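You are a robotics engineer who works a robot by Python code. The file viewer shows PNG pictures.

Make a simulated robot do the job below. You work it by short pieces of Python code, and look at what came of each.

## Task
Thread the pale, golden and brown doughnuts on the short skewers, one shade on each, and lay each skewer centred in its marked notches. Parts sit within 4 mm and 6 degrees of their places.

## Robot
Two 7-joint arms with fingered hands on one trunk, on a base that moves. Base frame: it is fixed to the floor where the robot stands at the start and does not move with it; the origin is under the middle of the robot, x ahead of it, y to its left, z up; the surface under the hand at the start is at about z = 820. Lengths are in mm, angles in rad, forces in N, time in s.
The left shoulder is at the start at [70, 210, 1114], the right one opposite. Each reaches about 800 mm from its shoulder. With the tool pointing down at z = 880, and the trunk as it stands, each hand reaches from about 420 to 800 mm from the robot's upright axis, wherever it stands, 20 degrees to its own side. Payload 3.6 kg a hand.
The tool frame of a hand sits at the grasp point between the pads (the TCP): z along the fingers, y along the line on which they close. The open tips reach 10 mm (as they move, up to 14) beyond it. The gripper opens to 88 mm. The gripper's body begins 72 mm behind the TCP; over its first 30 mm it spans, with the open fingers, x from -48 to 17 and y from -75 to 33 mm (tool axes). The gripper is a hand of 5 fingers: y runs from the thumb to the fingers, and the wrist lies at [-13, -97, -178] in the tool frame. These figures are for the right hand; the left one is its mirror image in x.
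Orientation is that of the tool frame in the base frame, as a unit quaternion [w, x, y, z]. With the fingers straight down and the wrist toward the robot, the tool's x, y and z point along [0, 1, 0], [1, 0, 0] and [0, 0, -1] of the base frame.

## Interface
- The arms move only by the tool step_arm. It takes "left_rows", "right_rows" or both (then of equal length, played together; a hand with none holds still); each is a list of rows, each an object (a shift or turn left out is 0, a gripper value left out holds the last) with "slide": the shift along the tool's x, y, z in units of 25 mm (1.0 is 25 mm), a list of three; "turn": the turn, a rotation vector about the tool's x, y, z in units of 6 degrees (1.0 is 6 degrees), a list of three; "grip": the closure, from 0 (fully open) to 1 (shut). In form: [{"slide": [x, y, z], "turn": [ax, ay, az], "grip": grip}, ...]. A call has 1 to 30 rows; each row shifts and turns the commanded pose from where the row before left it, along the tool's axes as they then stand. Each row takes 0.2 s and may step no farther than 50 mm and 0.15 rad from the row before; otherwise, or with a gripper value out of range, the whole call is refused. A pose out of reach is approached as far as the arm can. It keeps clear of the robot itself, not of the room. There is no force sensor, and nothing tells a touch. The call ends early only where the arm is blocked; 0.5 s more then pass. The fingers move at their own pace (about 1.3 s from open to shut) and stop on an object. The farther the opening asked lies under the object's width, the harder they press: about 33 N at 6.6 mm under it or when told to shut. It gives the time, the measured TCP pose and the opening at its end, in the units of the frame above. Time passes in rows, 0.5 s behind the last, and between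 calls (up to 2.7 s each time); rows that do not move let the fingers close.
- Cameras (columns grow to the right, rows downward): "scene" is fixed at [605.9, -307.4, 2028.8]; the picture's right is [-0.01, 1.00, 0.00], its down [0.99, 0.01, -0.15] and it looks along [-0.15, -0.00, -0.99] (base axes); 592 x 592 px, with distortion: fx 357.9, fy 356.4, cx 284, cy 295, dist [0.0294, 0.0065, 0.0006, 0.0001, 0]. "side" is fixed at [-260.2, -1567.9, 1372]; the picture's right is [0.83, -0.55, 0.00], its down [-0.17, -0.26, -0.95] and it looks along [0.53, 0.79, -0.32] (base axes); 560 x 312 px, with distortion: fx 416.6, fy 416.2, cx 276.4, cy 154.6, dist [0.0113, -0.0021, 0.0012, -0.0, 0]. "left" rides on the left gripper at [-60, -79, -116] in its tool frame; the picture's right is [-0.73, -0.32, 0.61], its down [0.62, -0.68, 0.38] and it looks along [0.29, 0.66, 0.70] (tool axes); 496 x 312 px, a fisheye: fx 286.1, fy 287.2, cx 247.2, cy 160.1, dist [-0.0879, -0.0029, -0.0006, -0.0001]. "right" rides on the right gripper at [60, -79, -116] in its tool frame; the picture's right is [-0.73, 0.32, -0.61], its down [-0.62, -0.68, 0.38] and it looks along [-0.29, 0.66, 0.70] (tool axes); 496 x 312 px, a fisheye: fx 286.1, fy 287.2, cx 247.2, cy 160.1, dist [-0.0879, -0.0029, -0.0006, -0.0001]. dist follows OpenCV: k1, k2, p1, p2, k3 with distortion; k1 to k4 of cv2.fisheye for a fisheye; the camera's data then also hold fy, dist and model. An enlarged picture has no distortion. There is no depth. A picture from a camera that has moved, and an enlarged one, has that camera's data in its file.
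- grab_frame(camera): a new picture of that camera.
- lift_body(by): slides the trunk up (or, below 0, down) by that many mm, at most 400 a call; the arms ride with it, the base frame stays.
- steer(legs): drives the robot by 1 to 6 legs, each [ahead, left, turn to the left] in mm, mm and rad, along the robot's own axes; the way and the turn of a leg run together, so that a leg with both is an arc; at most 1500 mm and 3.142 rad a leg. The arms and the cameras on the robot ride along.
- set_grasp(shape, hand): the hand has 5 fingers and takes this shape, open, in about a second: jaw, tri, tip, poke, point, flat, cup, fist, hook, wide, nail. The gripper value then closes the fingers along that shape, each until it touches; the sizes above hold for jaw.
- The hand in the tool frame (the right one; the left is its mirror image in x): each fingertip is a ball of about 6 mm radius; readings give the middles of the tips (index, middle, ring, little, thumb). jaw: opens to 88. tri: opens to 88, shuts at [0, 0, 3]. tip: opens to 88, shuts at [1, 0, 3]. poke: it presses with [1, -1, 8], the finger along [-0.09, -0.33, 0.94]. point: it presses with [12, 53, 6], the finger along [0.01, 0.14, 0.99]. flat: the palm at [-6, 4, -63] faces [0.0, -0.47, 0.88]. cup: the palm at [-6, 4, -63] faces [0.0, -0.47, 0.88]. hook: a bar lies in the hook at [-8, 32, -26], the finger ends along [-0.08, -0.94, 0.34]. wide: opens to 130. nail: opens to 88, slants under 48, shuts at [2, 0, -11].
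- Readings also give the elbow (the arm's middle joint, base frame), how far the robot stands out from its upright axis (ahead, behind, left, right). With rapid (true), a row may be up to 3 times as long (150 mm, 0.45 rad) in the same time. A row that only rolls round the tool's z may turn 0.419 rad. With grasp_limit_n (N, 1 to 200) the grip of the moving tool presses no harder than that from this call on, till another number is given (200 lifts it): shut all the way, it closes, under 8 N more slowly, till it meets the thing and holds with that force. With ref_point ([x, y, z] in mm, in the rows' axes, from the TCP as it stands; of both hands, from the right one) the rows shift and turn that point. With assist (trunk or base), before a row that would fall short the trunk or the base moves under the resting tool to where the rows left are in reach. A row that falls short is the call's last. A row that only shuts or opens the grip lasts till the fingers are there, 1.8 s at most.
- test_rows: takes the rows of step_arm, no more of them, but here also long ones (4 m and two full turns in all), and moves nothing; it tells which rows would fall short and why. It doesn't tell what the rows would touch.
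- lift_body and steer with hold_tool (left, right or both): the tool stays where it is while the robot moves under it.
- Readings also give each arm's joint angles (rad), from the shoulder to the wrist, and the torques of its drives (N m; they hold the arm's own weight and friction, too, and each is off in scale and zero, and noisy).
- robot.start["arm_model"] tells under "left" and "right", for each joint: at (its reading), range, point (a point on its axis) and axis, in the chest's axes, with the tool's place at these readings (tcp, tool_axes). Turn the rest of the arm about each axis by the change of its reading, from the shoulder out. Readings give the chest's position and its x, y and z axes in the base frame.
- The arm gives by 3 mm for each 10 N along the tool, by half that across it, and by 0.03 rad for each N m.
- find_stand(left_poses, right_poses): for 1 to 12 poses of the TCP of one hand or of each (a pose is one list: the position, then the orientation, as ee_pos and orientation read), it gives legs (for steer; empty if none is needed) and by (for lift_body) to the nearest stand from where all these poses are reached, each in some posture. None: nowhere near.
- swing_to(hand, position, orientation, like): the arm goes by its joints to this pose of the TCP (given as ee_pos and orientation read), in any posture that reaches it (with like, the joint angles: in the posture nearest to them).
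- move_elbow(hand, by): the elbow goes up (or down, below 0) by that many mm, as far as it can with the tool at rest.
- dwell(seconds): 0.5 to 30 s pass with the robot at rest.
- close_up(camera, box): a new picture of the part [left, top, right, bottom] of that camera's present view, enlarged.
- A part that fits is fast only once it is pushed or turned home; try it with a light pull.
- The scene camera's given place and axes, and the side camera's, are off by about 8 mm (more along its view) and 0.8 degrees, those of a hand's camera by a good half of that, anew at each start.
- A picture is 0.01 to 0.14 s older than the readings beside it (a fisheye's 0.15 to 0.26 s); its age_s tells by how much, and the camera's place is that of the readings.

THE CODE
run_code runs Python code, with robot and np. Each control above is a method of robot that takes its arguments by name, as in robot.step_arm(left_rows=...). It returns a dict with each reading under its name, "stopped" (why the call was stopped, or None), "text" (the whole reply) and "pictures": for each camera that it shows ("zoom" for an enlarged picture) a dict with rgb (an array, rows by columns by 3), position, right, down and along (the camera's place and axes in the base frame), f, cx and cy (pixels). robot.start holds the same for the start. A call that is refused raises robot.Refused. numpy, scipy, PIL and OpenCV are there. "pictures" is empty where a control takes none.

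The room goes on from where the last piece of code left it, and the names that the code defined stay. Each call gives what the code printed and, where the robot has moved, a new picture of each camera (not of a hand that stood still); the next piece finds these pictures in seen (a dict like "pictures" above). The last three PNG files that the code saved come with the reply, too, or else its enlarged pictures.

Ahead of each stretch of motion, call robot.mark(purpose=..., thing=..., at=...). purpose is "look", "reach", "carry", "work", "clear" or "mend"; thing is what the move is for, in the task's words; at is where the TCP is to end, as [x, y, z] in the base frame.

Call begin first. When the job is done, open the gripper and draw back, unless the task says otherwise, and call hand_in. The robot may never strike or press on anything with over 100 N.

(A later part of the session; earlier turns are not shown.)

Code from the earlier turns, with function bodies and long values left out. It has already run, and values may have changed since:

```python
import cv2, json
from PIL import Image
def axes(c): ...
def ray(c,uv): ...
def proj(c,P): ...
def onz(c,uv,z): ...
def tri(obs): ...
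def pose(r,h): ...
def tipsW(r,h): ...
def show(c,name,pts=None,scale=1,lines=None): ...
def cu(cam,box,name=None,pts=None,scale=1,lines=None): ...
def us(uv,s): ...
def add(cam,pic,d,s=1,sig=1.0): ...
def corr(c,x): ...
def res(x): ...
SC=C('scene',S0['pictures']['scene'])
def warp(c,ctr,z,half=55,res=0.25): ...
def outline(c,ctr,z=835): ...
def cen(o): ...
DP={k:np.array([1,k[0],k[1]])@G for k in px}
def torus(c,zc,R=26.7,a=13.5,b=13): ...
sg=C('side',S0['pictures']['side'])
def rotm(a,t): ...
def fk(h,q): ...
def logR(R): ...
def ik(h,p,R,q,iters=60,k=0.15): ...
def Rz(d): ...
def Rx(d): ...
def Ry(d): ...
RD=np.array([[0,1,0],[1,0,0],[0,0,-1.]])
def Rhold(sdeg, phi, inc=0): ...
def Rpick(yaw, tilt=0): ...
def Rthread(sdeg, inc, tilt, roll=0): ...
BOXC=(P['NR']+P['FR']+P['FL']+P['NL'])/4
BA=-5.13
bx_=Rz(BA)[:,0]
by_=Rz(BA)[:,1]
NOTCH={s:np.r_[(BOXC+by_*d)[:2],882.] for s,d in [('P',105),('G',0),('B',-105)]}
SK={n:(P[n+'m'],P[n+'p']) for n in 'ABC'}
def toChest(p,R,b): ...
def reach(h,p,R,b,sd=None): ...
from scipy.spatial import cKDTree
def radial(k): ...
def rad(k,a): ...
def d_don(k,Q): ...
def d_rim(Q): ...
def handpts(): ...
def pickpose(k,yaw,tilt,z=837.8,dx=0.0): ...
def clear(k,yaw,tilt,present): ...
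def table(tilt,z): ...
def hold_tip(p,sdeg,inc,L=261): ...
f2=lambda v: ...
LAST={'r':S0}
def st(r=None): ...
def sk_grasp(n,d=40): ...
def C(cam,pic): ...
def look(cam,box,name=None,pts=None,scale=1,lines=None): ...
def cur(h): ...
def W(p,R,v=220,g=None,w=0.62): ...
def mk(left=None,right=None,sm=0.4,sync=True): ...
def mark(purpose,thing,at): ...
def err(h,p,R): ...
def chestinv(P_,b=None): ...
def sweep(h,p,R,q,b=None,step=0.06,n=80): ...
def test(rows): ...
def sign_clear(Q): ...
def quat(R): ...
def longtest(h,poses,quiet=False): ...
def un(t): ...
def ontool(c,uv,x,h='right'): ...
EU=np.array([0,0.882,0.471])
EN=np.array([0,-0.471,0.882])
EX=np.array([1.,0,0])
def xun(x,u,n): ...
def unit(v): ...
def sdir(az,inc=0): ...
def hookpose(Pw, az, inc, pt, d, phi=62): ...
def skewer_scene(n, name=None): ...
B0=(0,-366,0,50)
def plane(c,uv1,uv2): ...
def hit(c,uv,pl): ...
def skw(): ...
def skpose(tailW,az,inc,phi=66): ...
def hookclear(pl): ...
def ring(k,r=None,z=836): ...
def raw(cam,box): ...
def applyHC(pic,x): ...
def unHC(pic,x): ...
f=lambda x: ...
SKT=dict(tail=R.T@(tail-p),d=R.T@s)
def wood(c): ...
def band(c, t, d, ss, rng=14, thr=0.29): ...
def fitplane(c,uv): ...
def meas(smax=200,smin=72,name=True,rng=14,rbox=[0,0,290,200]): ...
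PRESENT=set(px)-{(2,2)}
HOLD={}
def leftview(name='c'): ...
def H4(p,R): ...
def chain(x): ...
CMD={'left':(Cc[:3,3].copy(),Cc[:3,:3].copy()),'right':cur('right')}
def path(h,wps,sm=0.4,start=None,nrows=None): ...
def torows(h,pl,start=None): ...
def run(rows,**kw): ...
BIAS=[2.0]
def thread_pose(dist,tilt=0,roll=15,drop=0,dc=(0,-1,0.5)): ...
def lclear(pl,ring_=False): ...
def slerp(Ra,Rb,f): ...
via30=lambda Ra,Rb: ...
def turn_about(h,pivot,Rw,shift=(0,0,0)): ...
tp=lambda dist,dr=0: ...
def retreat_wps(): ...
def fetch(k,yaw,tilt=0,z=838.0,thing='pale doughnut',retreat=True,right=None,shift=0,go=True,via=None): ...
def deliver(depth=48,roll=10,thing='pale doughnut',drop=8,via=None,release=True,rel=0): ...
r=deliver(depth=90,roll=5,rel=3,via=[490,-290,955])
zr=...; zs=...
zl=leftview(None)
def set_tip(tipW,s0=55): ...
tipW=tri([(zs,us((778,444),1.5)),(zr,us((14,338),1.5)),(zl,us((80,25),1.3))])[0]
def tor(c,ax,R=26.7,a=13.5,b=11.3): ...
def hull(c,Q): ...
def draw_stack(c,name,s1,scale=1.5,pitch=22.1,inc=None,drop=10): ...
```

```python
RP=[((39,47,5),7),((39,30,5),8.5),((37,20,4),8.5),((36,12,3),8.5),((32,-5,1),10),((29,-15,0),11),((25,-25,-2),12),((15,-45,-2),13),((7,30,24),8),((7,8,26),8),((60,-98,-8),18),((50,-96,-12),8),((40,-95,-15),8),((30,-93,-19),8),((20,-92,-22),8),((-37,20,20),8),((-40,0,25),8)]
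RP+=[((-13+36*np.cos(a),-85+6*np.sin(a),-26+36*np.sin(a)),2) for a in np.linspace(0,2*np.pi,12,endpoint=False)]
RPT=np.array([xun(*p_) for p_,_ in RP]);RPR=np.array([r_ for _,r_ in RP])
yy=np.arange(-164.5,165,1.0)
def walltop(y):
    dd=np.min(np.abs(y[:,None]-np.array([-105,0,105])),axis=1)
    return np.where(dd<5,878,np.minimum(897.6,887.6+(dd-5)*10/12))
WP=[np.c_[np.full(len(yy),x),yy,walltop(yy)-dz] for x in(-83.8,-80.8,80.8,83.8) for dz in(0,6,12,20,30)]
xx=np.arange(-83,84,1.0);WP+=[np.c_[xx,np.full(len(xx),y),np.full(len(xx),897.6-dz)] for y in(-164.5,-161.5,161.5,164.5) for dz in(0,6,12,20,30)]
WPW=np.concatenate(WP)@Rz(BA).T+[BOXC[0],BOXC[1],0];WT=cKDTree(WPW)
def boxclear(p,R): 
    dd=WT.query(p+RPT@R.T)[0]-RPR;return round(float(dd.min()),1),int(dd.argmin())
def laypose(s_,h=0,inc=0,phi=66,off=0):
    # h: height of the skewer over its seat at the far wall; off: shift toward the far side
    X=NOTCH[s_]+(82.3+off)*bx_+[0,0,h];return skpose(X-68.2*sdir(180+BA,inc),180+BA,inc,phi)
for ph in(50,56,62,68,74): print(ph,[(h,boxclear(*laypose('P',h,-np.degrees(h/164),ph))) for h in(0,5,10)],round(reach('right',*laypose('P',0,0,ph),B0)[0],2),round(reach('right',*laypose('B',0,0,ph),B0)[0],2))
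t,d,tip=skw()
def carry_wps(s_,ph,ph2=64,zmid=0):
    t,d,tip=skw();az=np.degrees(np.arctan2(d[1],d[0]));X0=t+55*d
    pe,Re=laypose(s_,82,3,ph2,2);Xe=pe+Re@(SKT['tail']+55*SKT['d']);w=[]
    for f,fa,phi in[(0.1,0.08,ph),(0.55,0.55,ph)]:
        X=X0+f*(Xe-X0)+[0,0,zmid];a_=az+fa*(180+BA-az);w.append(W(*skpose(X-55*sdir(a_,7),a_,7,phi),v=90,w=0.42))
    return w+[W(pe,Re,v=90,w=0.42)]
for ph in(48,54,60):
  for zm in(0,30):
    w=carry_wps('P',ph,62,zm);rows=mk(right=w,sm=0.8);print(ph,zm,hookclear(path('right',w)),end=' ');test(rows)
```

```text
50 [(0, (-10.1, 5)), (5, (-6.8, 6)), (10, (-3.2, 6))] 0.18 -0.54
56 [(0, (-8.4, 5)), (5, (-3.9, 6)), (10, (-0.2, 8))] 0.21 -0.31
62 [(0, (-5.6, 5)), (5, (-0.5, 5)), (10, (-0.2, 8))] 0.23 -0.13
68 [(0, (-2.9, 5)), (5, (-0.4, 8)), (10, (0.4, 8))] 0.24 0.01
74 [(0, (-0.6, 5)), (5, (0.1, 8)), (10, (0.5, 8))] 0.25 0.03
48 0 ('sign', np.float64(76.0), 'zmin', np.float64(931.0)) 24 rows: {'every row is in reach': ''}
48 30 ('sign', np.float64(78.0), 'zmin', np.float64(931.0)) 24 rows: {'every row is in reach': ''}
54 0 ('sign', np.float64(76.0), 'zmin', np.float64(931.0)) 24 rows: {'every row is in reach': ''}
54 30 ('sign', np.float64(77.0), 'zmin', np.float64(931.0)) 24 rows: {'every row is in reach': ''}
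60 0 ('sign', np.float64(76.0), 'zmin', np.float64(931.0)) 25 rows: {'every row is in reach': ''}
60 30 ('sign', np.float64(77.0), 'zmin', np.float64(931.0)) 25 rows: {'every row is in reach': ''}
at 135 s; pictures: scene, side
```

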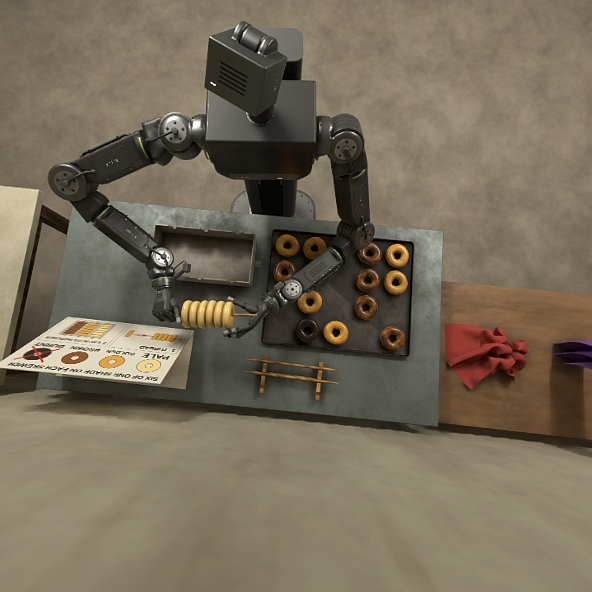

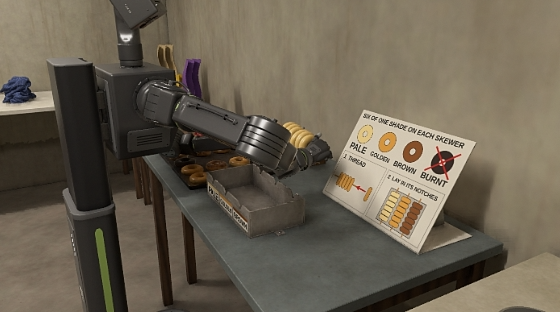

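```python
t,d,tip=skw();p,R=CMD['left']
w=[W(p+d*5+[-3,0,-1],R,v=45),W(p+d*125+[-3,0,-1],R,v=170)]
rows=mk(left=w,sm=0.3)
if test(rows):
    mark('clear','pale doughnut',w[-1]['p'])
    r=run(rows,grasp_limit_n=10);print(np.array([un(t) for t in r['right_fingertips']]).round(1).tolist())
    t,d,tip=skw()
    u,v=proj(SC,t+175*d);zs=look('scene',[u-58,v-58,u+58,v+58],'a',np.array([t+d*s_ for s_ in(70,80,150,221,231,301)]),1.5)
    zr=look('right',[0,0,330,230],'b',np.array([t+d*s_ for s_ in(70,80,90,150,221,301)]),1.5)
```

```text
6 rows: {'every row is in reach': ''}
t 137.1 stopped None
  left [521.7, -340.3, 1016.6] [0.545, 0.49, 0.413, -0.541] open 83.2 q [0.429, 0.602, -0.668, 1.789, 2.416, -0.304, -0.014]
  right [543.2, -610.2, 955.6] [0.121, 0.627, 0.627, 0.446] open 0.2 q [1.257, 1.29, -1.859, 2.084, -0.866, -0.784, 2.63]
[[6.5, -1.3, 9.3], [-8.2, -2.2, 7.7], [-22.3, -6.4, 4.0], [-37.2, -3.8, 5.5], [39.2, 46.6, 5.3]]
at 137 s; pictures: scene, left, side, a.png, b.png
```

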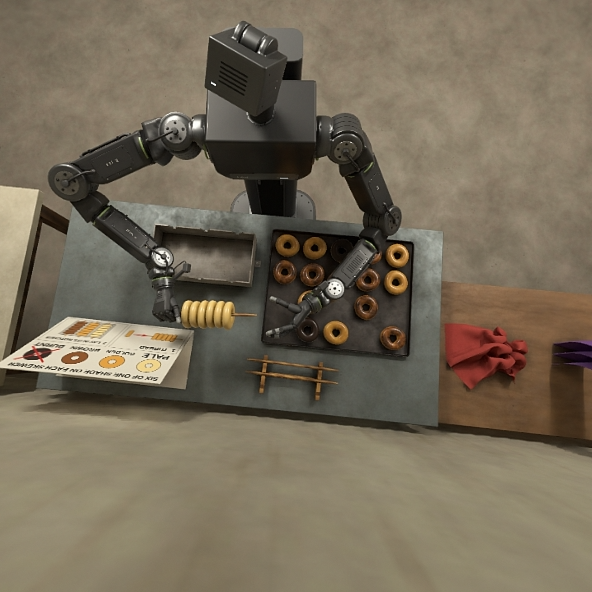

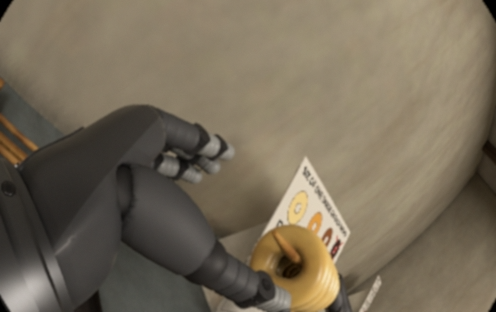

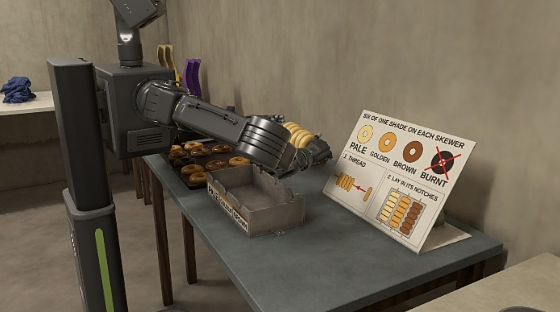

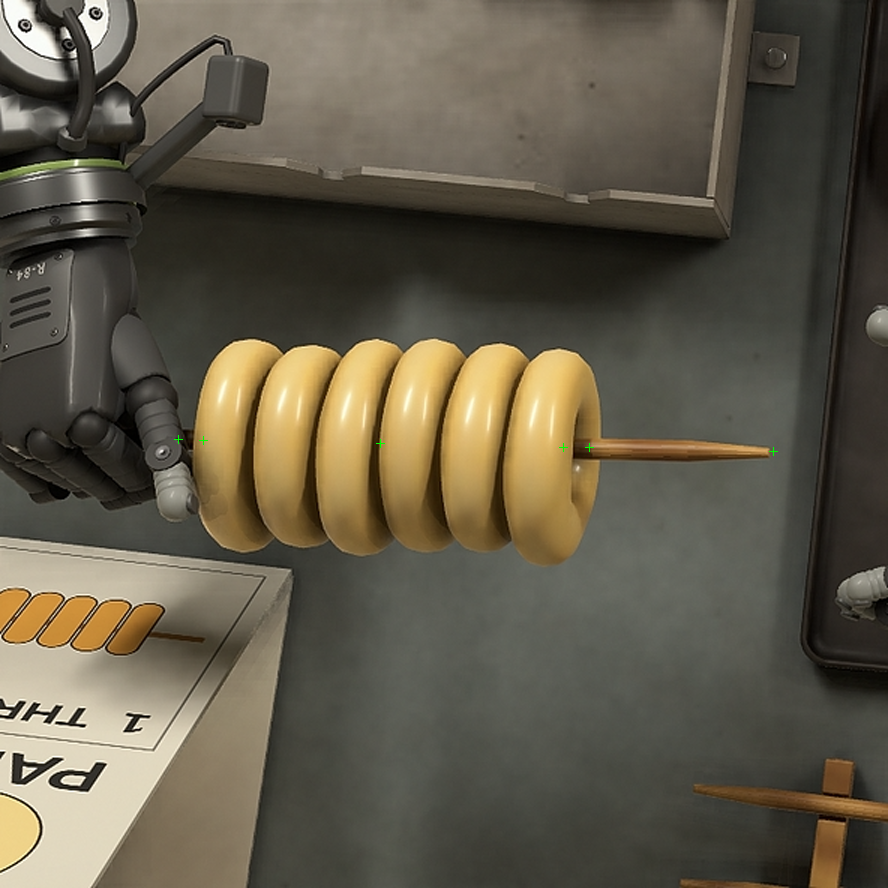

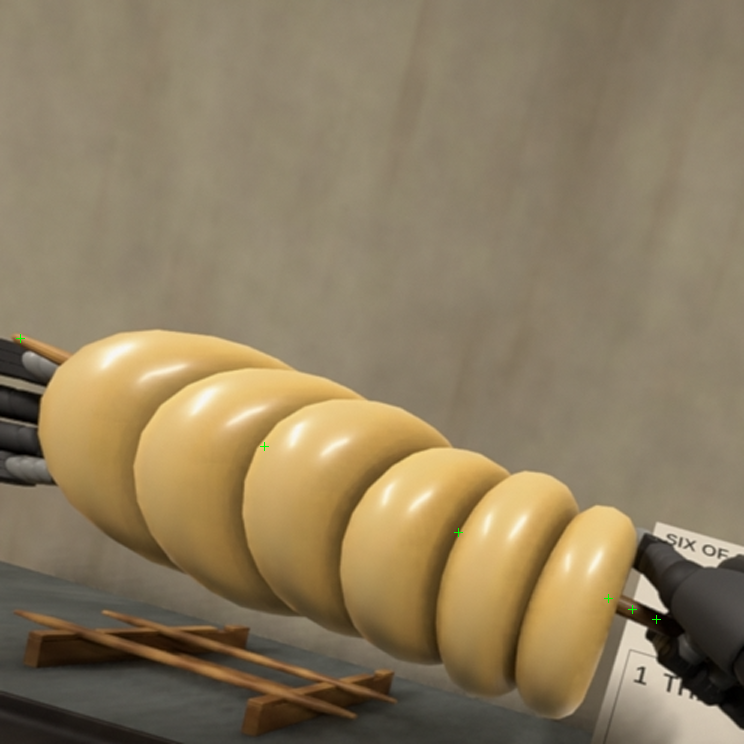

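```python
def pushpose(n,gap):
    a,b=SK[n];s=unit(b-a);az=np.degrees(np.arctan2(s[1],s[0]));R=Rz(az-90)@Ry(10)@RD
    return b+s*(6.3+gap)-R@np.array([-5.2,49.7,-2.5]),R
pp,Rp=pushpose('B',10)
wl=[W(pp+[-40,0,90],Rp,v=200,w=0.6),W(pp+[0,0,28],Rp,v=120)]
wr=carry_wps('P',50,57,10)
rows=mk(left=wl,right=wr,sm=0.8);print(hookclear(path('right',wr)))
if test(rows):
    mark('carry','pale skewer',laypose('P',3,0,70)[0])
    r=run(rows,grasp_limit_n=200);err('right',wr[-1]['p'],wr[-1]['R']);print(np.array([un(t) for t in r['right_fingertips']]).round(1).tolist(),r['right_elbow'])
    t,d,tip=skw();PTS=np.array([t+d*s_ for s_ in(70,80,150,221,231,301)])
    u,v=proj(SC,t+150*d);zs=look('scene',[u-58,v-58,u+58,v+58],'a',PTS,1.5)
    zr=look('right',[0,0,330,230],'b',PTS,1.5)
    u,v=proj(sg,t+170*d);zb=look('side',[u-55,v-25,u+55,v+40],'c',PTS,2)
```

```text
('sign', np.float64(77.0), 'zmin', np.float64(932.0))
23 rows: {'every row is in reach': ''}
t 143.4 stopped None
  left [673.2, -101.1, 879.2] [-0.068, 0.74, 0.666, -0.06] open 83.2 q [1.442, 0.616, -1.649, 1.005, 1.4, -0.941, 0.356]
  right [404.9, -451.0, 923.3] [-0.188, 0.031, 0.935, 0.298] open 0.2 q [0.668, 0.88, -0.881, 1.761, -0.853, 1.091, 2.14]
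  right error [ 0.8  0.7 -1. ] [-0.17 -0.44  0.11]
[[6.5, -1.3, 9.3], [-8.2, -2.2, 7.7], [-22.3, -6.4, 4.0], [-37.2, -3.8, 5.5], [41.3, 46.2, 6.0]] [215.9, -796.7, 1009.7]
at 143 s; pictures: scene, right, left, side, a.png, b.png, c.png
```

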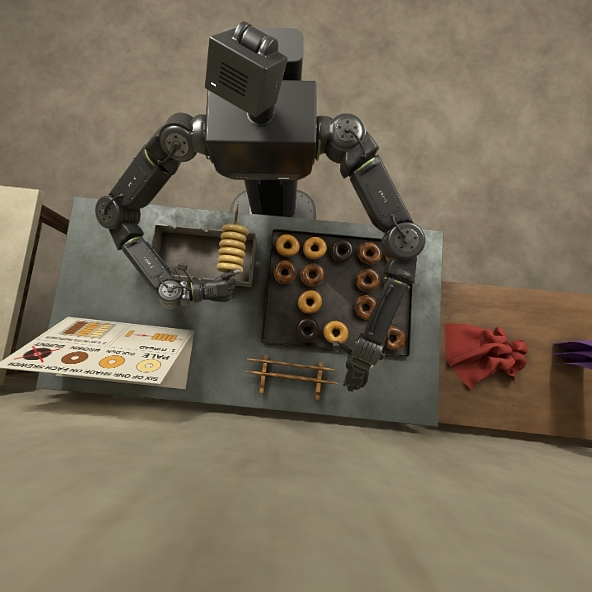

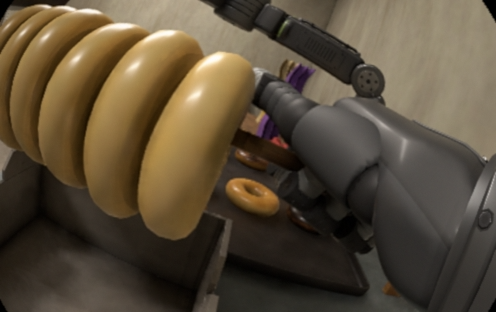

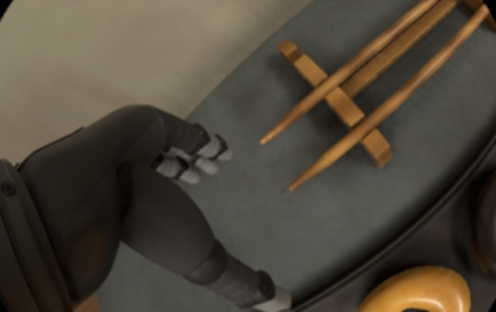

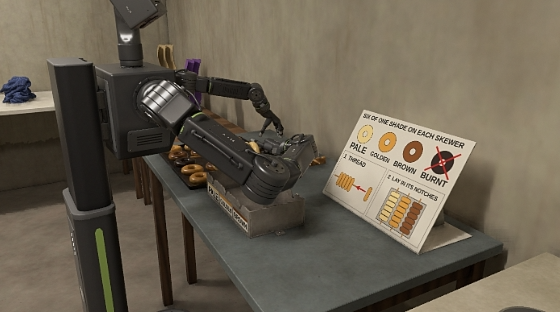

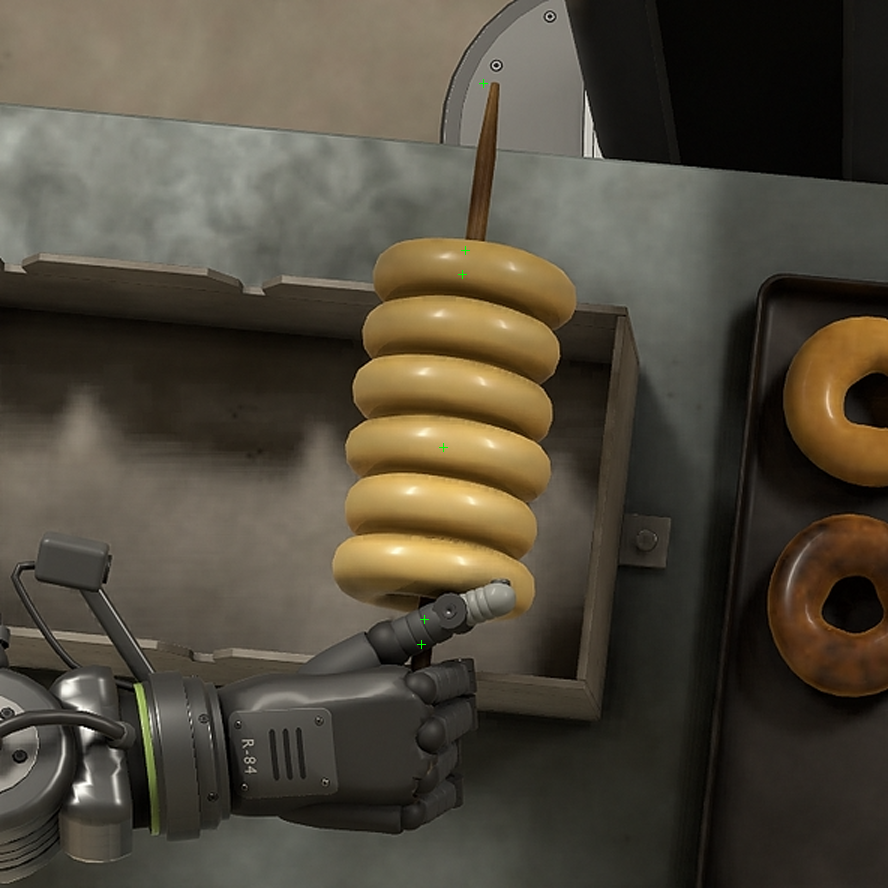

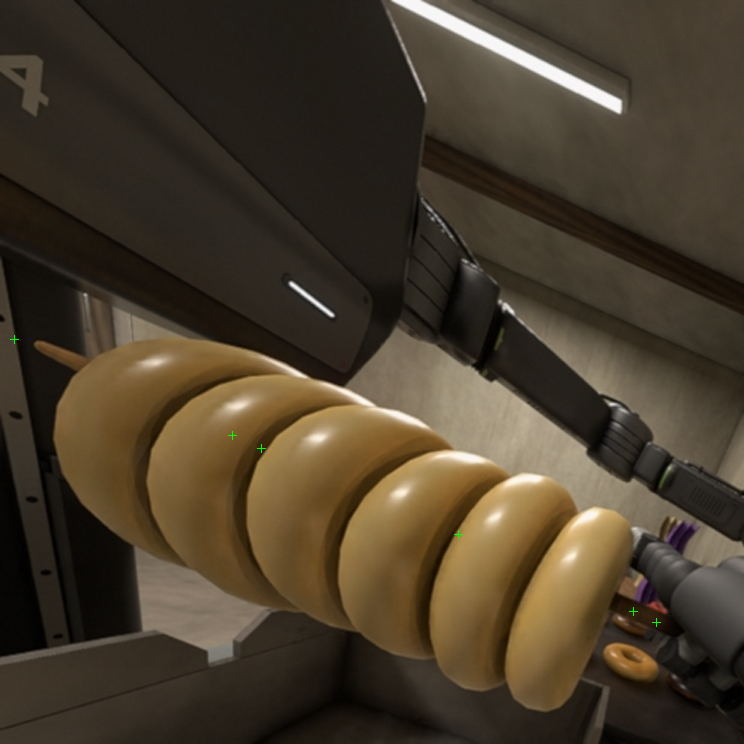

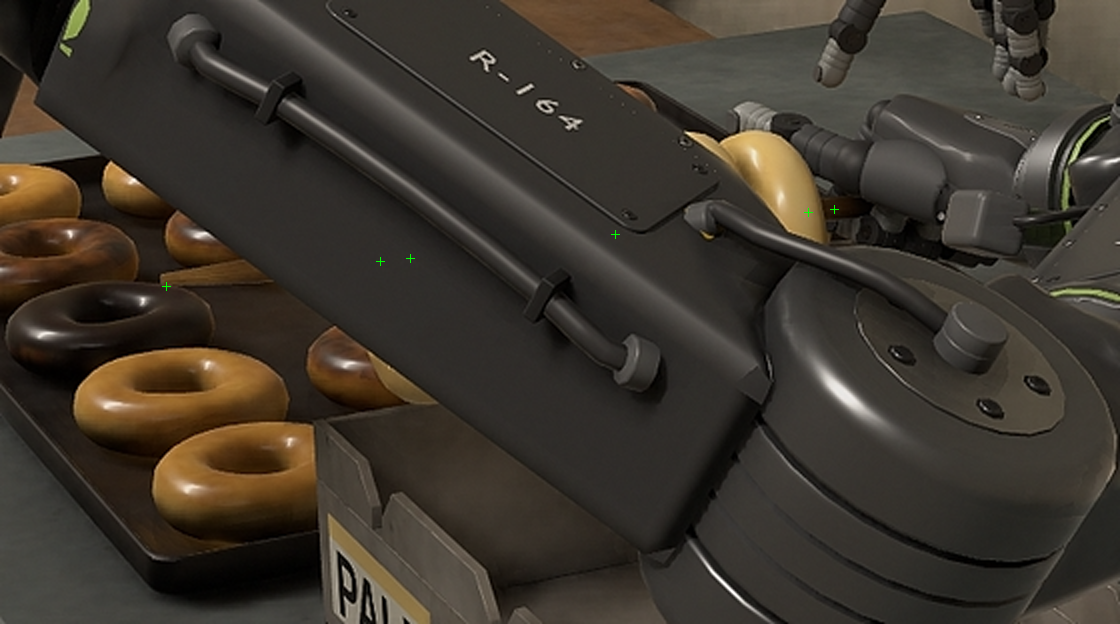

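```python
X,e=tri([(zs,us((495,84),1.5)),(zb,us((160,281),2))]);print(X,e,tri([(zs,us((495,84),1.5)),(zb,us((160,281),2)),(zr,us((36,345),1.5))]))
set_tip(X)
t,d,tip=skw();print('box frame tail',(t-NOTCH['P'])@Rz(BA),'tip',(tip-NOTCH['P'])@Rz(BA))
draw_stack(zs,'a',98.5,pitch=22.4,inc=0);draw_stack(zr,'b',98.5,pitch=22.4,inc=0)
p,R=laypose('P',3,-1,70,1);print(boxclear(p,R),'wrist',p+R@[-13,-97,-178])
for q,m,el in sweep('right',p,R,LAST['r']['right_joint angles'])[::4]: print(q.round(2),round(m,2),el.round())
```

```text
[ 169.154 -447.749  973.556] [0.2, 0.2] (array([ 168.906, -448.222,  973.719]), [0.6, 0.2, 0.6])
tip [ 169.2 -447.7  973.6] az/inc 173.8 2.6 tail [-43.4   1.5  -3.3] dir [0.932 0.119 0.343]
box frame tail [152.779  -0.163  78.001] tip [-147.865    5.379   91.556]
(0.6, 8) wrist [ 459.419 -617.835  959.283]
[ 1.73  0.65 -2.55  1.68  0.28  0.73  1.2 ] 0.02 [ 323. -749. 1182.]
[ 1.68  0.71 -2.44  1.68  0.12  0.71  1.32] 0.13 [ 314. -762. 1168.]
[ 1.61  0.77 -2.32  1.68 -0.03  0.71  1.43] 0.24 [ 305. -773. 1154.]
[ 1.53  0.81 -2.2   1.68 -0.18  0.71  1.55] 0.36 [ 296. -782. 1139.]
[ 1.44  0.85 -2.07  1.68 -0.32  0.73  1.65] 0.49 [ 287. -789. 1123.]
[ 1.35  0.88 -1.93  1.68 -0.46  0.76  1.75] 0.63 [ 278. -794. 1107.]
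[ 1.24  0.9  -1.79  1.68 -0.58  0.8   1.84] 0.62 [ 269. -798. 1090.]
[ 1.13  0.91 -1.63  1.68 -0.7   0.84  1.92] 0.57 [ 260. -800. 1073.]
[ 1.02  0.91 -1.48  1.68 -0.81  0.89  1.99] 0.52 [ 251. -799. 1056.]
[ 0.9   0.89 -1.32  1.68 -0.91  0.95  2.05] 0.47 [ 241. -797. 1037.]
[ 0.76  0.86 -1.11  1.68 -1.04  1.03  2.12] 0.38 [ 230. -791. 1014.]
[ 0.65  0.82 -0.95  1.68 -1.13  1.11  2.17] 0.3 [ 220. -783.  994.]
[ 0.55  0.76 -0.8   1.68 -1.23  1.2   2.21] 0.21 [ 210. -772.  973.]
[ 0.46  0.68 -0.64  1.68 -1.33  1.3   2.24] 0.11 [ 201. -756.  952.]
at 143 s; pictures: a.png, b.png
```

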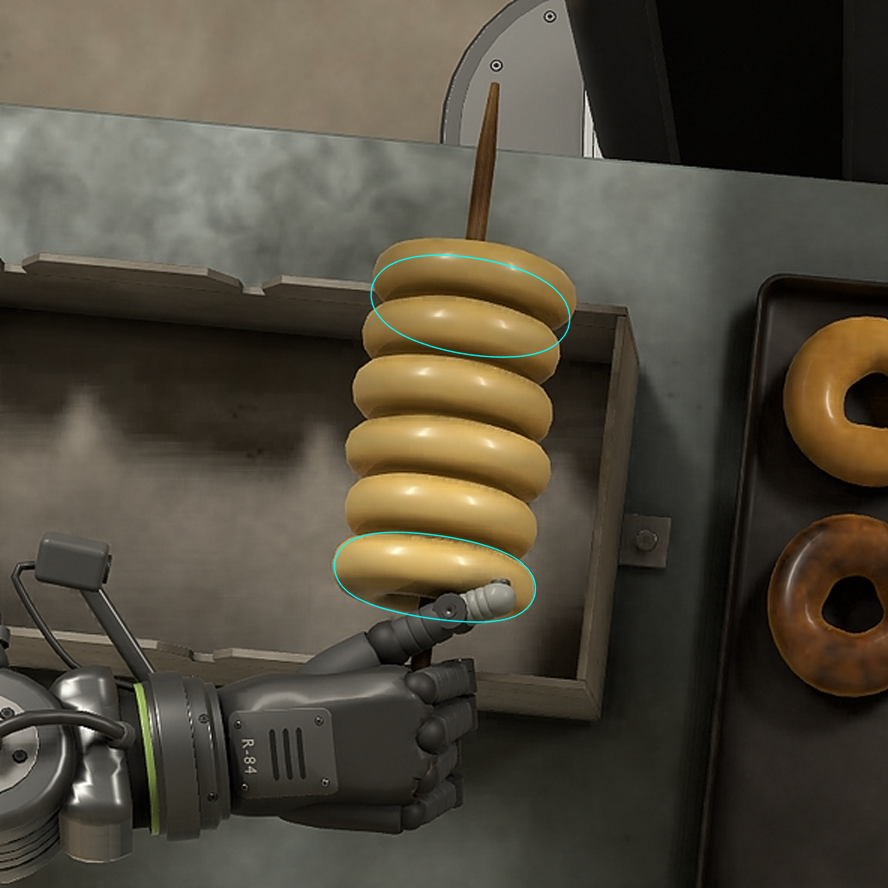

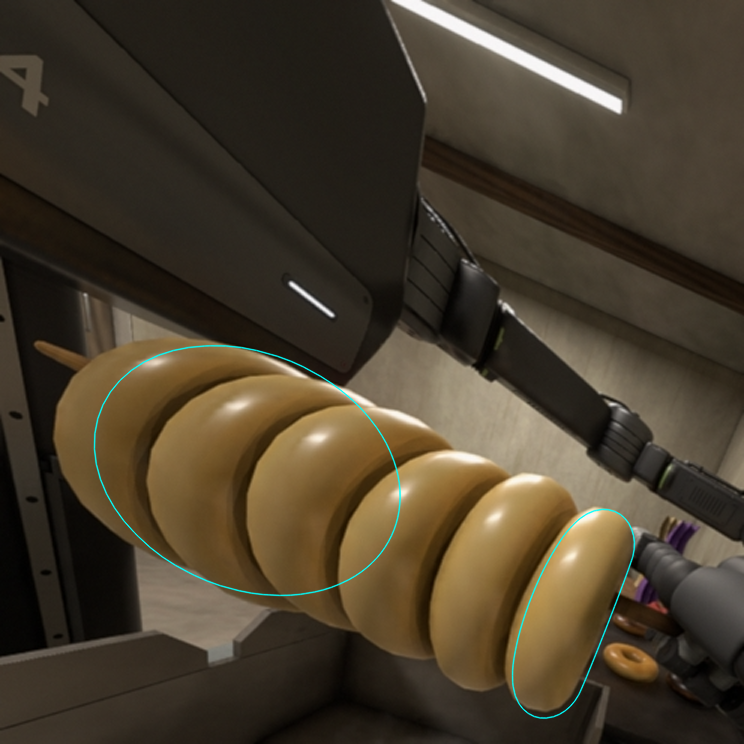

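```python
w=[W(*laypose('P',60,0,59,5),v=70,w=0.25),W(*laypose('P',24,-2,63,5),v=55,w=0.25),W(*laypose('P',8,-2.3,69,3),v=25,w=0.2)]
print([boxclear(p_,R_) for p_,R_,_ in path('right',w)])
rows=mk(right=w,sm=0.5)
if test(rows):
    r=run(rows,grasp_limit_n=200);err('right',w[-1]['p'],w[-1]['R']);print(np.array([un(t) for t in r['right_fingertips']]).round(1).tolist(),r['right_elbow'])
    t,d,tip=skw();PTS=np.array([t+d*s_ for s_ in(0,70,231,301)])
    u,v=proj(SC,t+150*d);zs=look('scene',[u-55,v-55,u+55,v+55],'a',PTS,1.5)
    zr=look('right',[0,0,400,312],'b',PTS,1.5)
    u,v=proj(sg,t+240*d);zb=look('side',[u-30,v-20,u+35,v+20],'c',PTS,2)
```

```text
[(47.7, 9), (39.7, 9), (29.1, 8), (19.1, 8), (10.2, 8), (4.7, 8), (4.1, 8), (3.4, 8), (2.8, 8), (3.2, 8), (2.7, 8)]
12 rows: {'every row is in reach': ''}
t 146.1 stopped None
  left [673.2, -100.9, 879.5] [-0.068, 0.741, 0.666, -0.059] open 83.2 q [1.442, 0.616, -1.651, 1.007, 1.4, -0.941, 0.358]
  right [407.2, -459.5, 846.0] [-0.155, 0.031, 0.968, 0.195] open 0.2 q [0.691, 0.85, -1.007, 1.693, -1.075, 1.072, 2.117]
  right error [-0.6  1.6 -0.8] [ 0.21 -0.23  0.16]
[[6.5, -1.3, 9.3], [-8.2, -2.2, 7.7], [-22.3, -6.4, 4.0], [-37.2, -3.8, 5.5], [41.3, 46.2, 6.0]] [217.8, -788.3, 1002.0]
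at 146 s; pictures: scene, right, side, a.png, b.png, c.png
```

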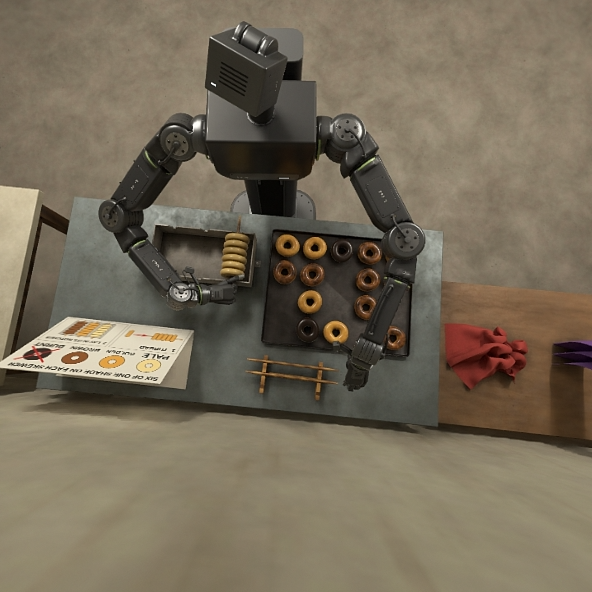

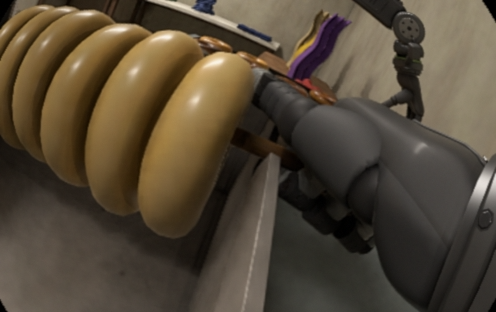

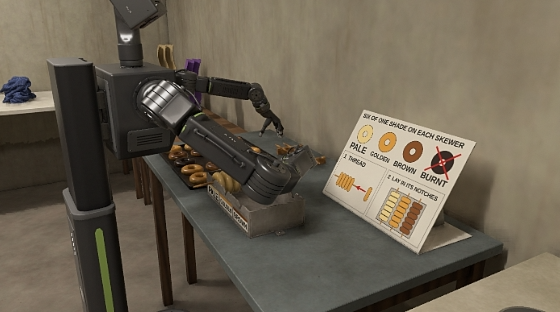

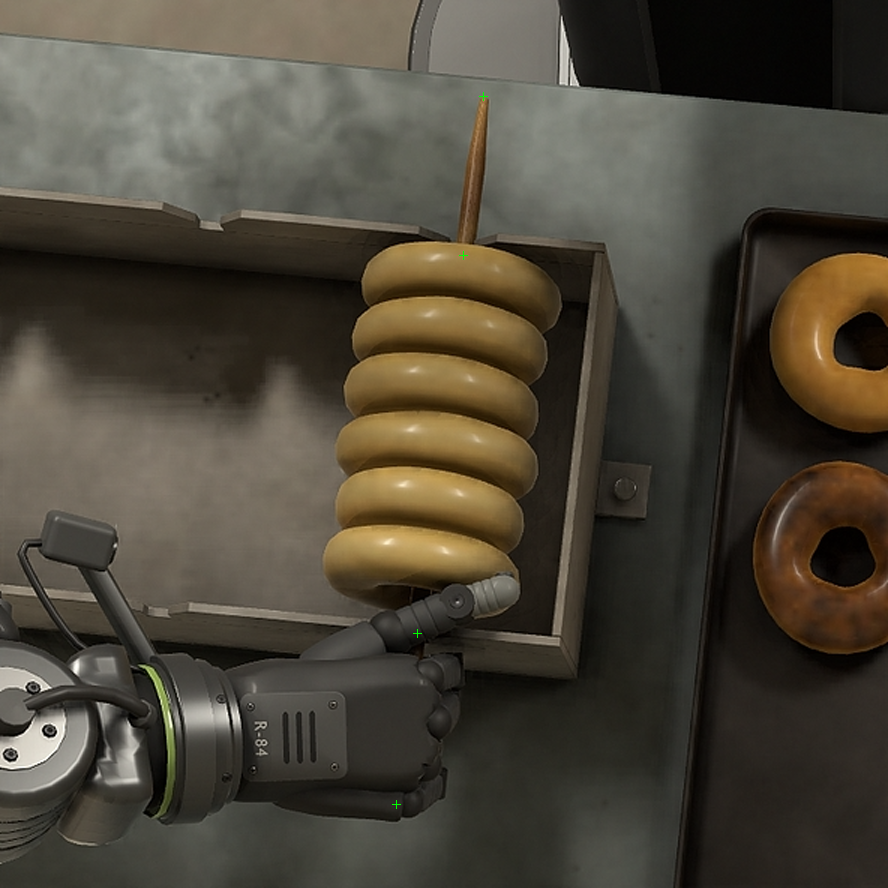

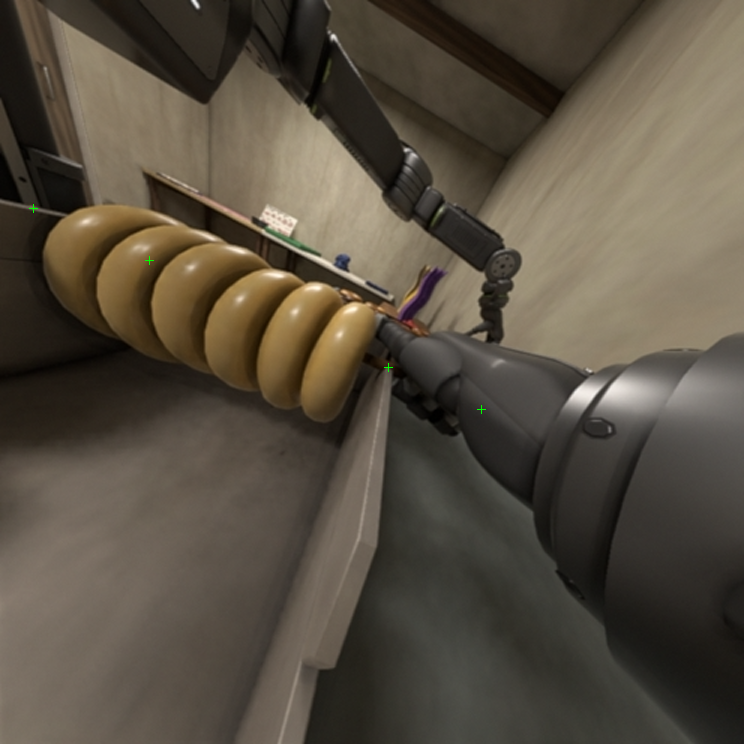

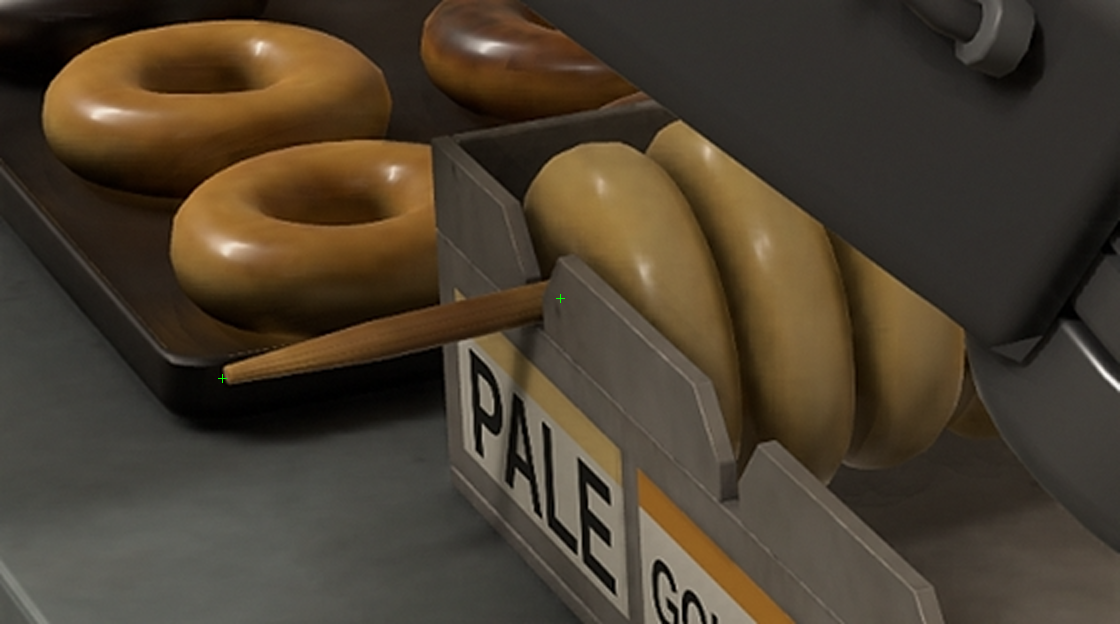

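```python
X,e=tri([(zs,us((485,98),1.5)),(zb,us((226,374),2))]);print(X,e);set_tip(X)
t,d,tip=skw();print('box frame tail',(t-NOTCH['P'])@Rz(BA),'tip',(tip-NOTCH['P'])@Rz(BA),'far wall',(t+68*d-NOTCH['P'])@Rz(BA),'near wall',(t+233*d-NOTCH['P'])@Rz(BA))
p,R=CMD['right'];pm,Rm=cur('right');print('cmd-meas',p-pm)
for dz in(-4,-6):
    print(dz,boxclear(pm+[0,0,dz]-2*bx_,Rm),boxclear(pm+[0,0,dz]-2*bx_-9*by_,Rm))
u,v=proj(SC,t+60*d);look('scene',[u-25,v-25,u+25,v+25],'a',None,1.5)
look('right',[200,90,340,230],'b',None,1.5)
```

```text
[ 169.604 -451.377  879.137] [0.1, 0.1]
tip [ 169.6 -451.4  879.1] az/inc 174.8 -2.5 tail [-44.4   1.1  -3.6] dir [0.932 0.123 0.342]
box frame tail [153.627   1.35   10.128] tip [-147.092    1.806   -2.863] far wall [85.691  1.453  7.193] near wall [-79.155   1.703   0.072]
cmd-meas [ 0.366 -1.071  0.515]
-4 (-0.2, 8) (-0.5, 8)
-6 (-1.5, 5) (-1.5, 5)
at 146 s; pictures: a.png, b.png
```

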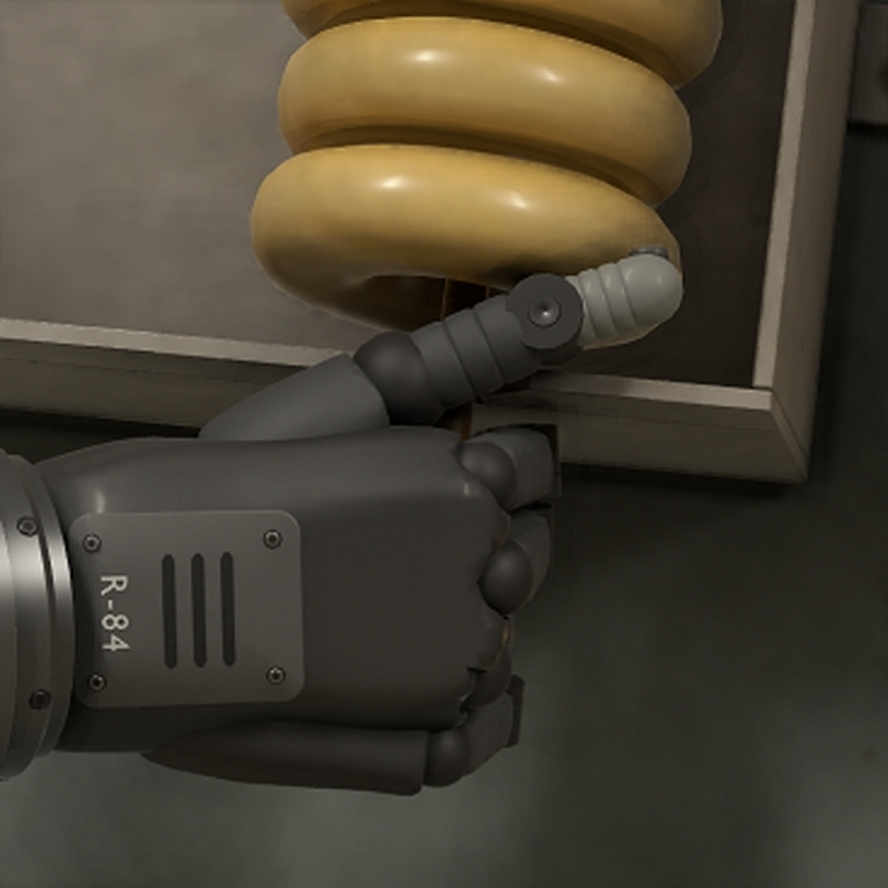

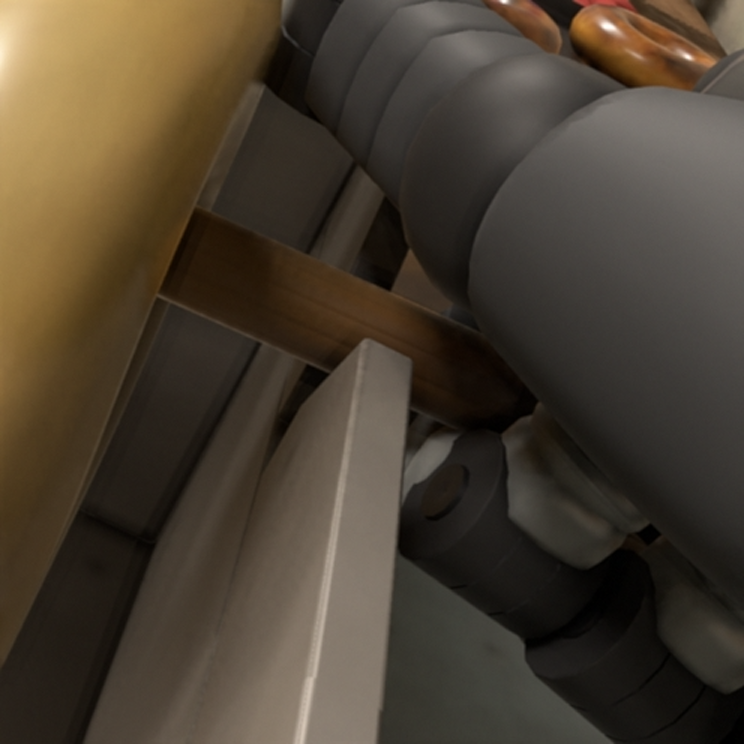

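```python
def seat_and_open(s_,ax,lat,dz):
    t,d,tip=skw();piv=t+233*d
    p1,R1=turn_about('right',piv,rotm(by_,dz/164.),-ax*bx_-lat*by_)
    a=path('right',[W(p1,R1,v=12,w=0.1)],sm=0.2)
    a+=[(p1-by_*l_+bx_*o_-[0,0,z_],R1,g_) for l_,o_,z_,g_ in[(0,0,0,0.9),(3,0,0,0.8),(7,0.5,0.3,0.8),(9,2,0.6,0.7),(10,4,0.8,0.55),(10,6,0.8,0.35),(10,7,0.8,0.1),(10,8,0.8,0.0)]]
    print([boxclear(p_,R_) for p_,R_,_ in a],'far wall after',(p1+R1@(SKT['tail']+68*SKT['d'])-NOTCH[s_])@Rz(BA))
    return {'right_rows':torows('right',a)+[{},{}]},a[-1][0]
rows,pe=seat_and_open('P',2.6,1.2,5.5)
if test(rows):
    mark('carry','pale skewer',pe)
    r=run(rows,grasp_limit_n=200);print(np.array([un(t) for t in r['right_fingertips']]).round(1).tolist())
    PTS=np.array([NOTCH['P']+bx_*s_ for s_ in(-150.5,150.5)])
    u,v=proj(SC,NOTCH['P']);zs=look('scene',[u-55,v-55,u+55,v+55],'a',PTS,1.5)
    look('right',[170,70,370,270],'b',PTS,1.5)
    u,v=proj(sg,NOTCH['P']-90*bx_);zb=look('side',[u-30,v-20,u+35,v+20],'c',PTS,2)
```

```text
[(1.7, 8), (0.7, 8), (0.1, 8), (-0.5, 5), (-0.5, 5), (-0.5, 5), (-0.8, 5), (-0.9, 5), (-1.0, 4), (-0.9, 4), (-0.6, 4), (-0.3, 4)] far wall after [83.792 -0.659  2.204]
14 rows: {'every row is in reach': ''}
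t 150.0 stopped None
  left [673.2, -100.7, 878.8] [-0.068, 0.741, 0.666, -0.059] open 83.2 q [1.44, 0.616, -1.649, 1.005, 1.4, -0.939, 0.356]
  right [409.4, -472.4, 840.3] [-0.174, 0.035, 0.965, 0.193] open 39.8 q [0.691, 0.846, -1.007, 1.637, -1.044, 1.115, 2.098]
[[6.7, 44.5, 32.5], [-6.9, 49.6, 35.3], [-23.7, 42.9, 34.3], [-39.8, 29.1, 25.3], [41.5, 45.7, 6.8]]
at 150 s; pictures: scene, right, side, a.png, b.png, c.png
```

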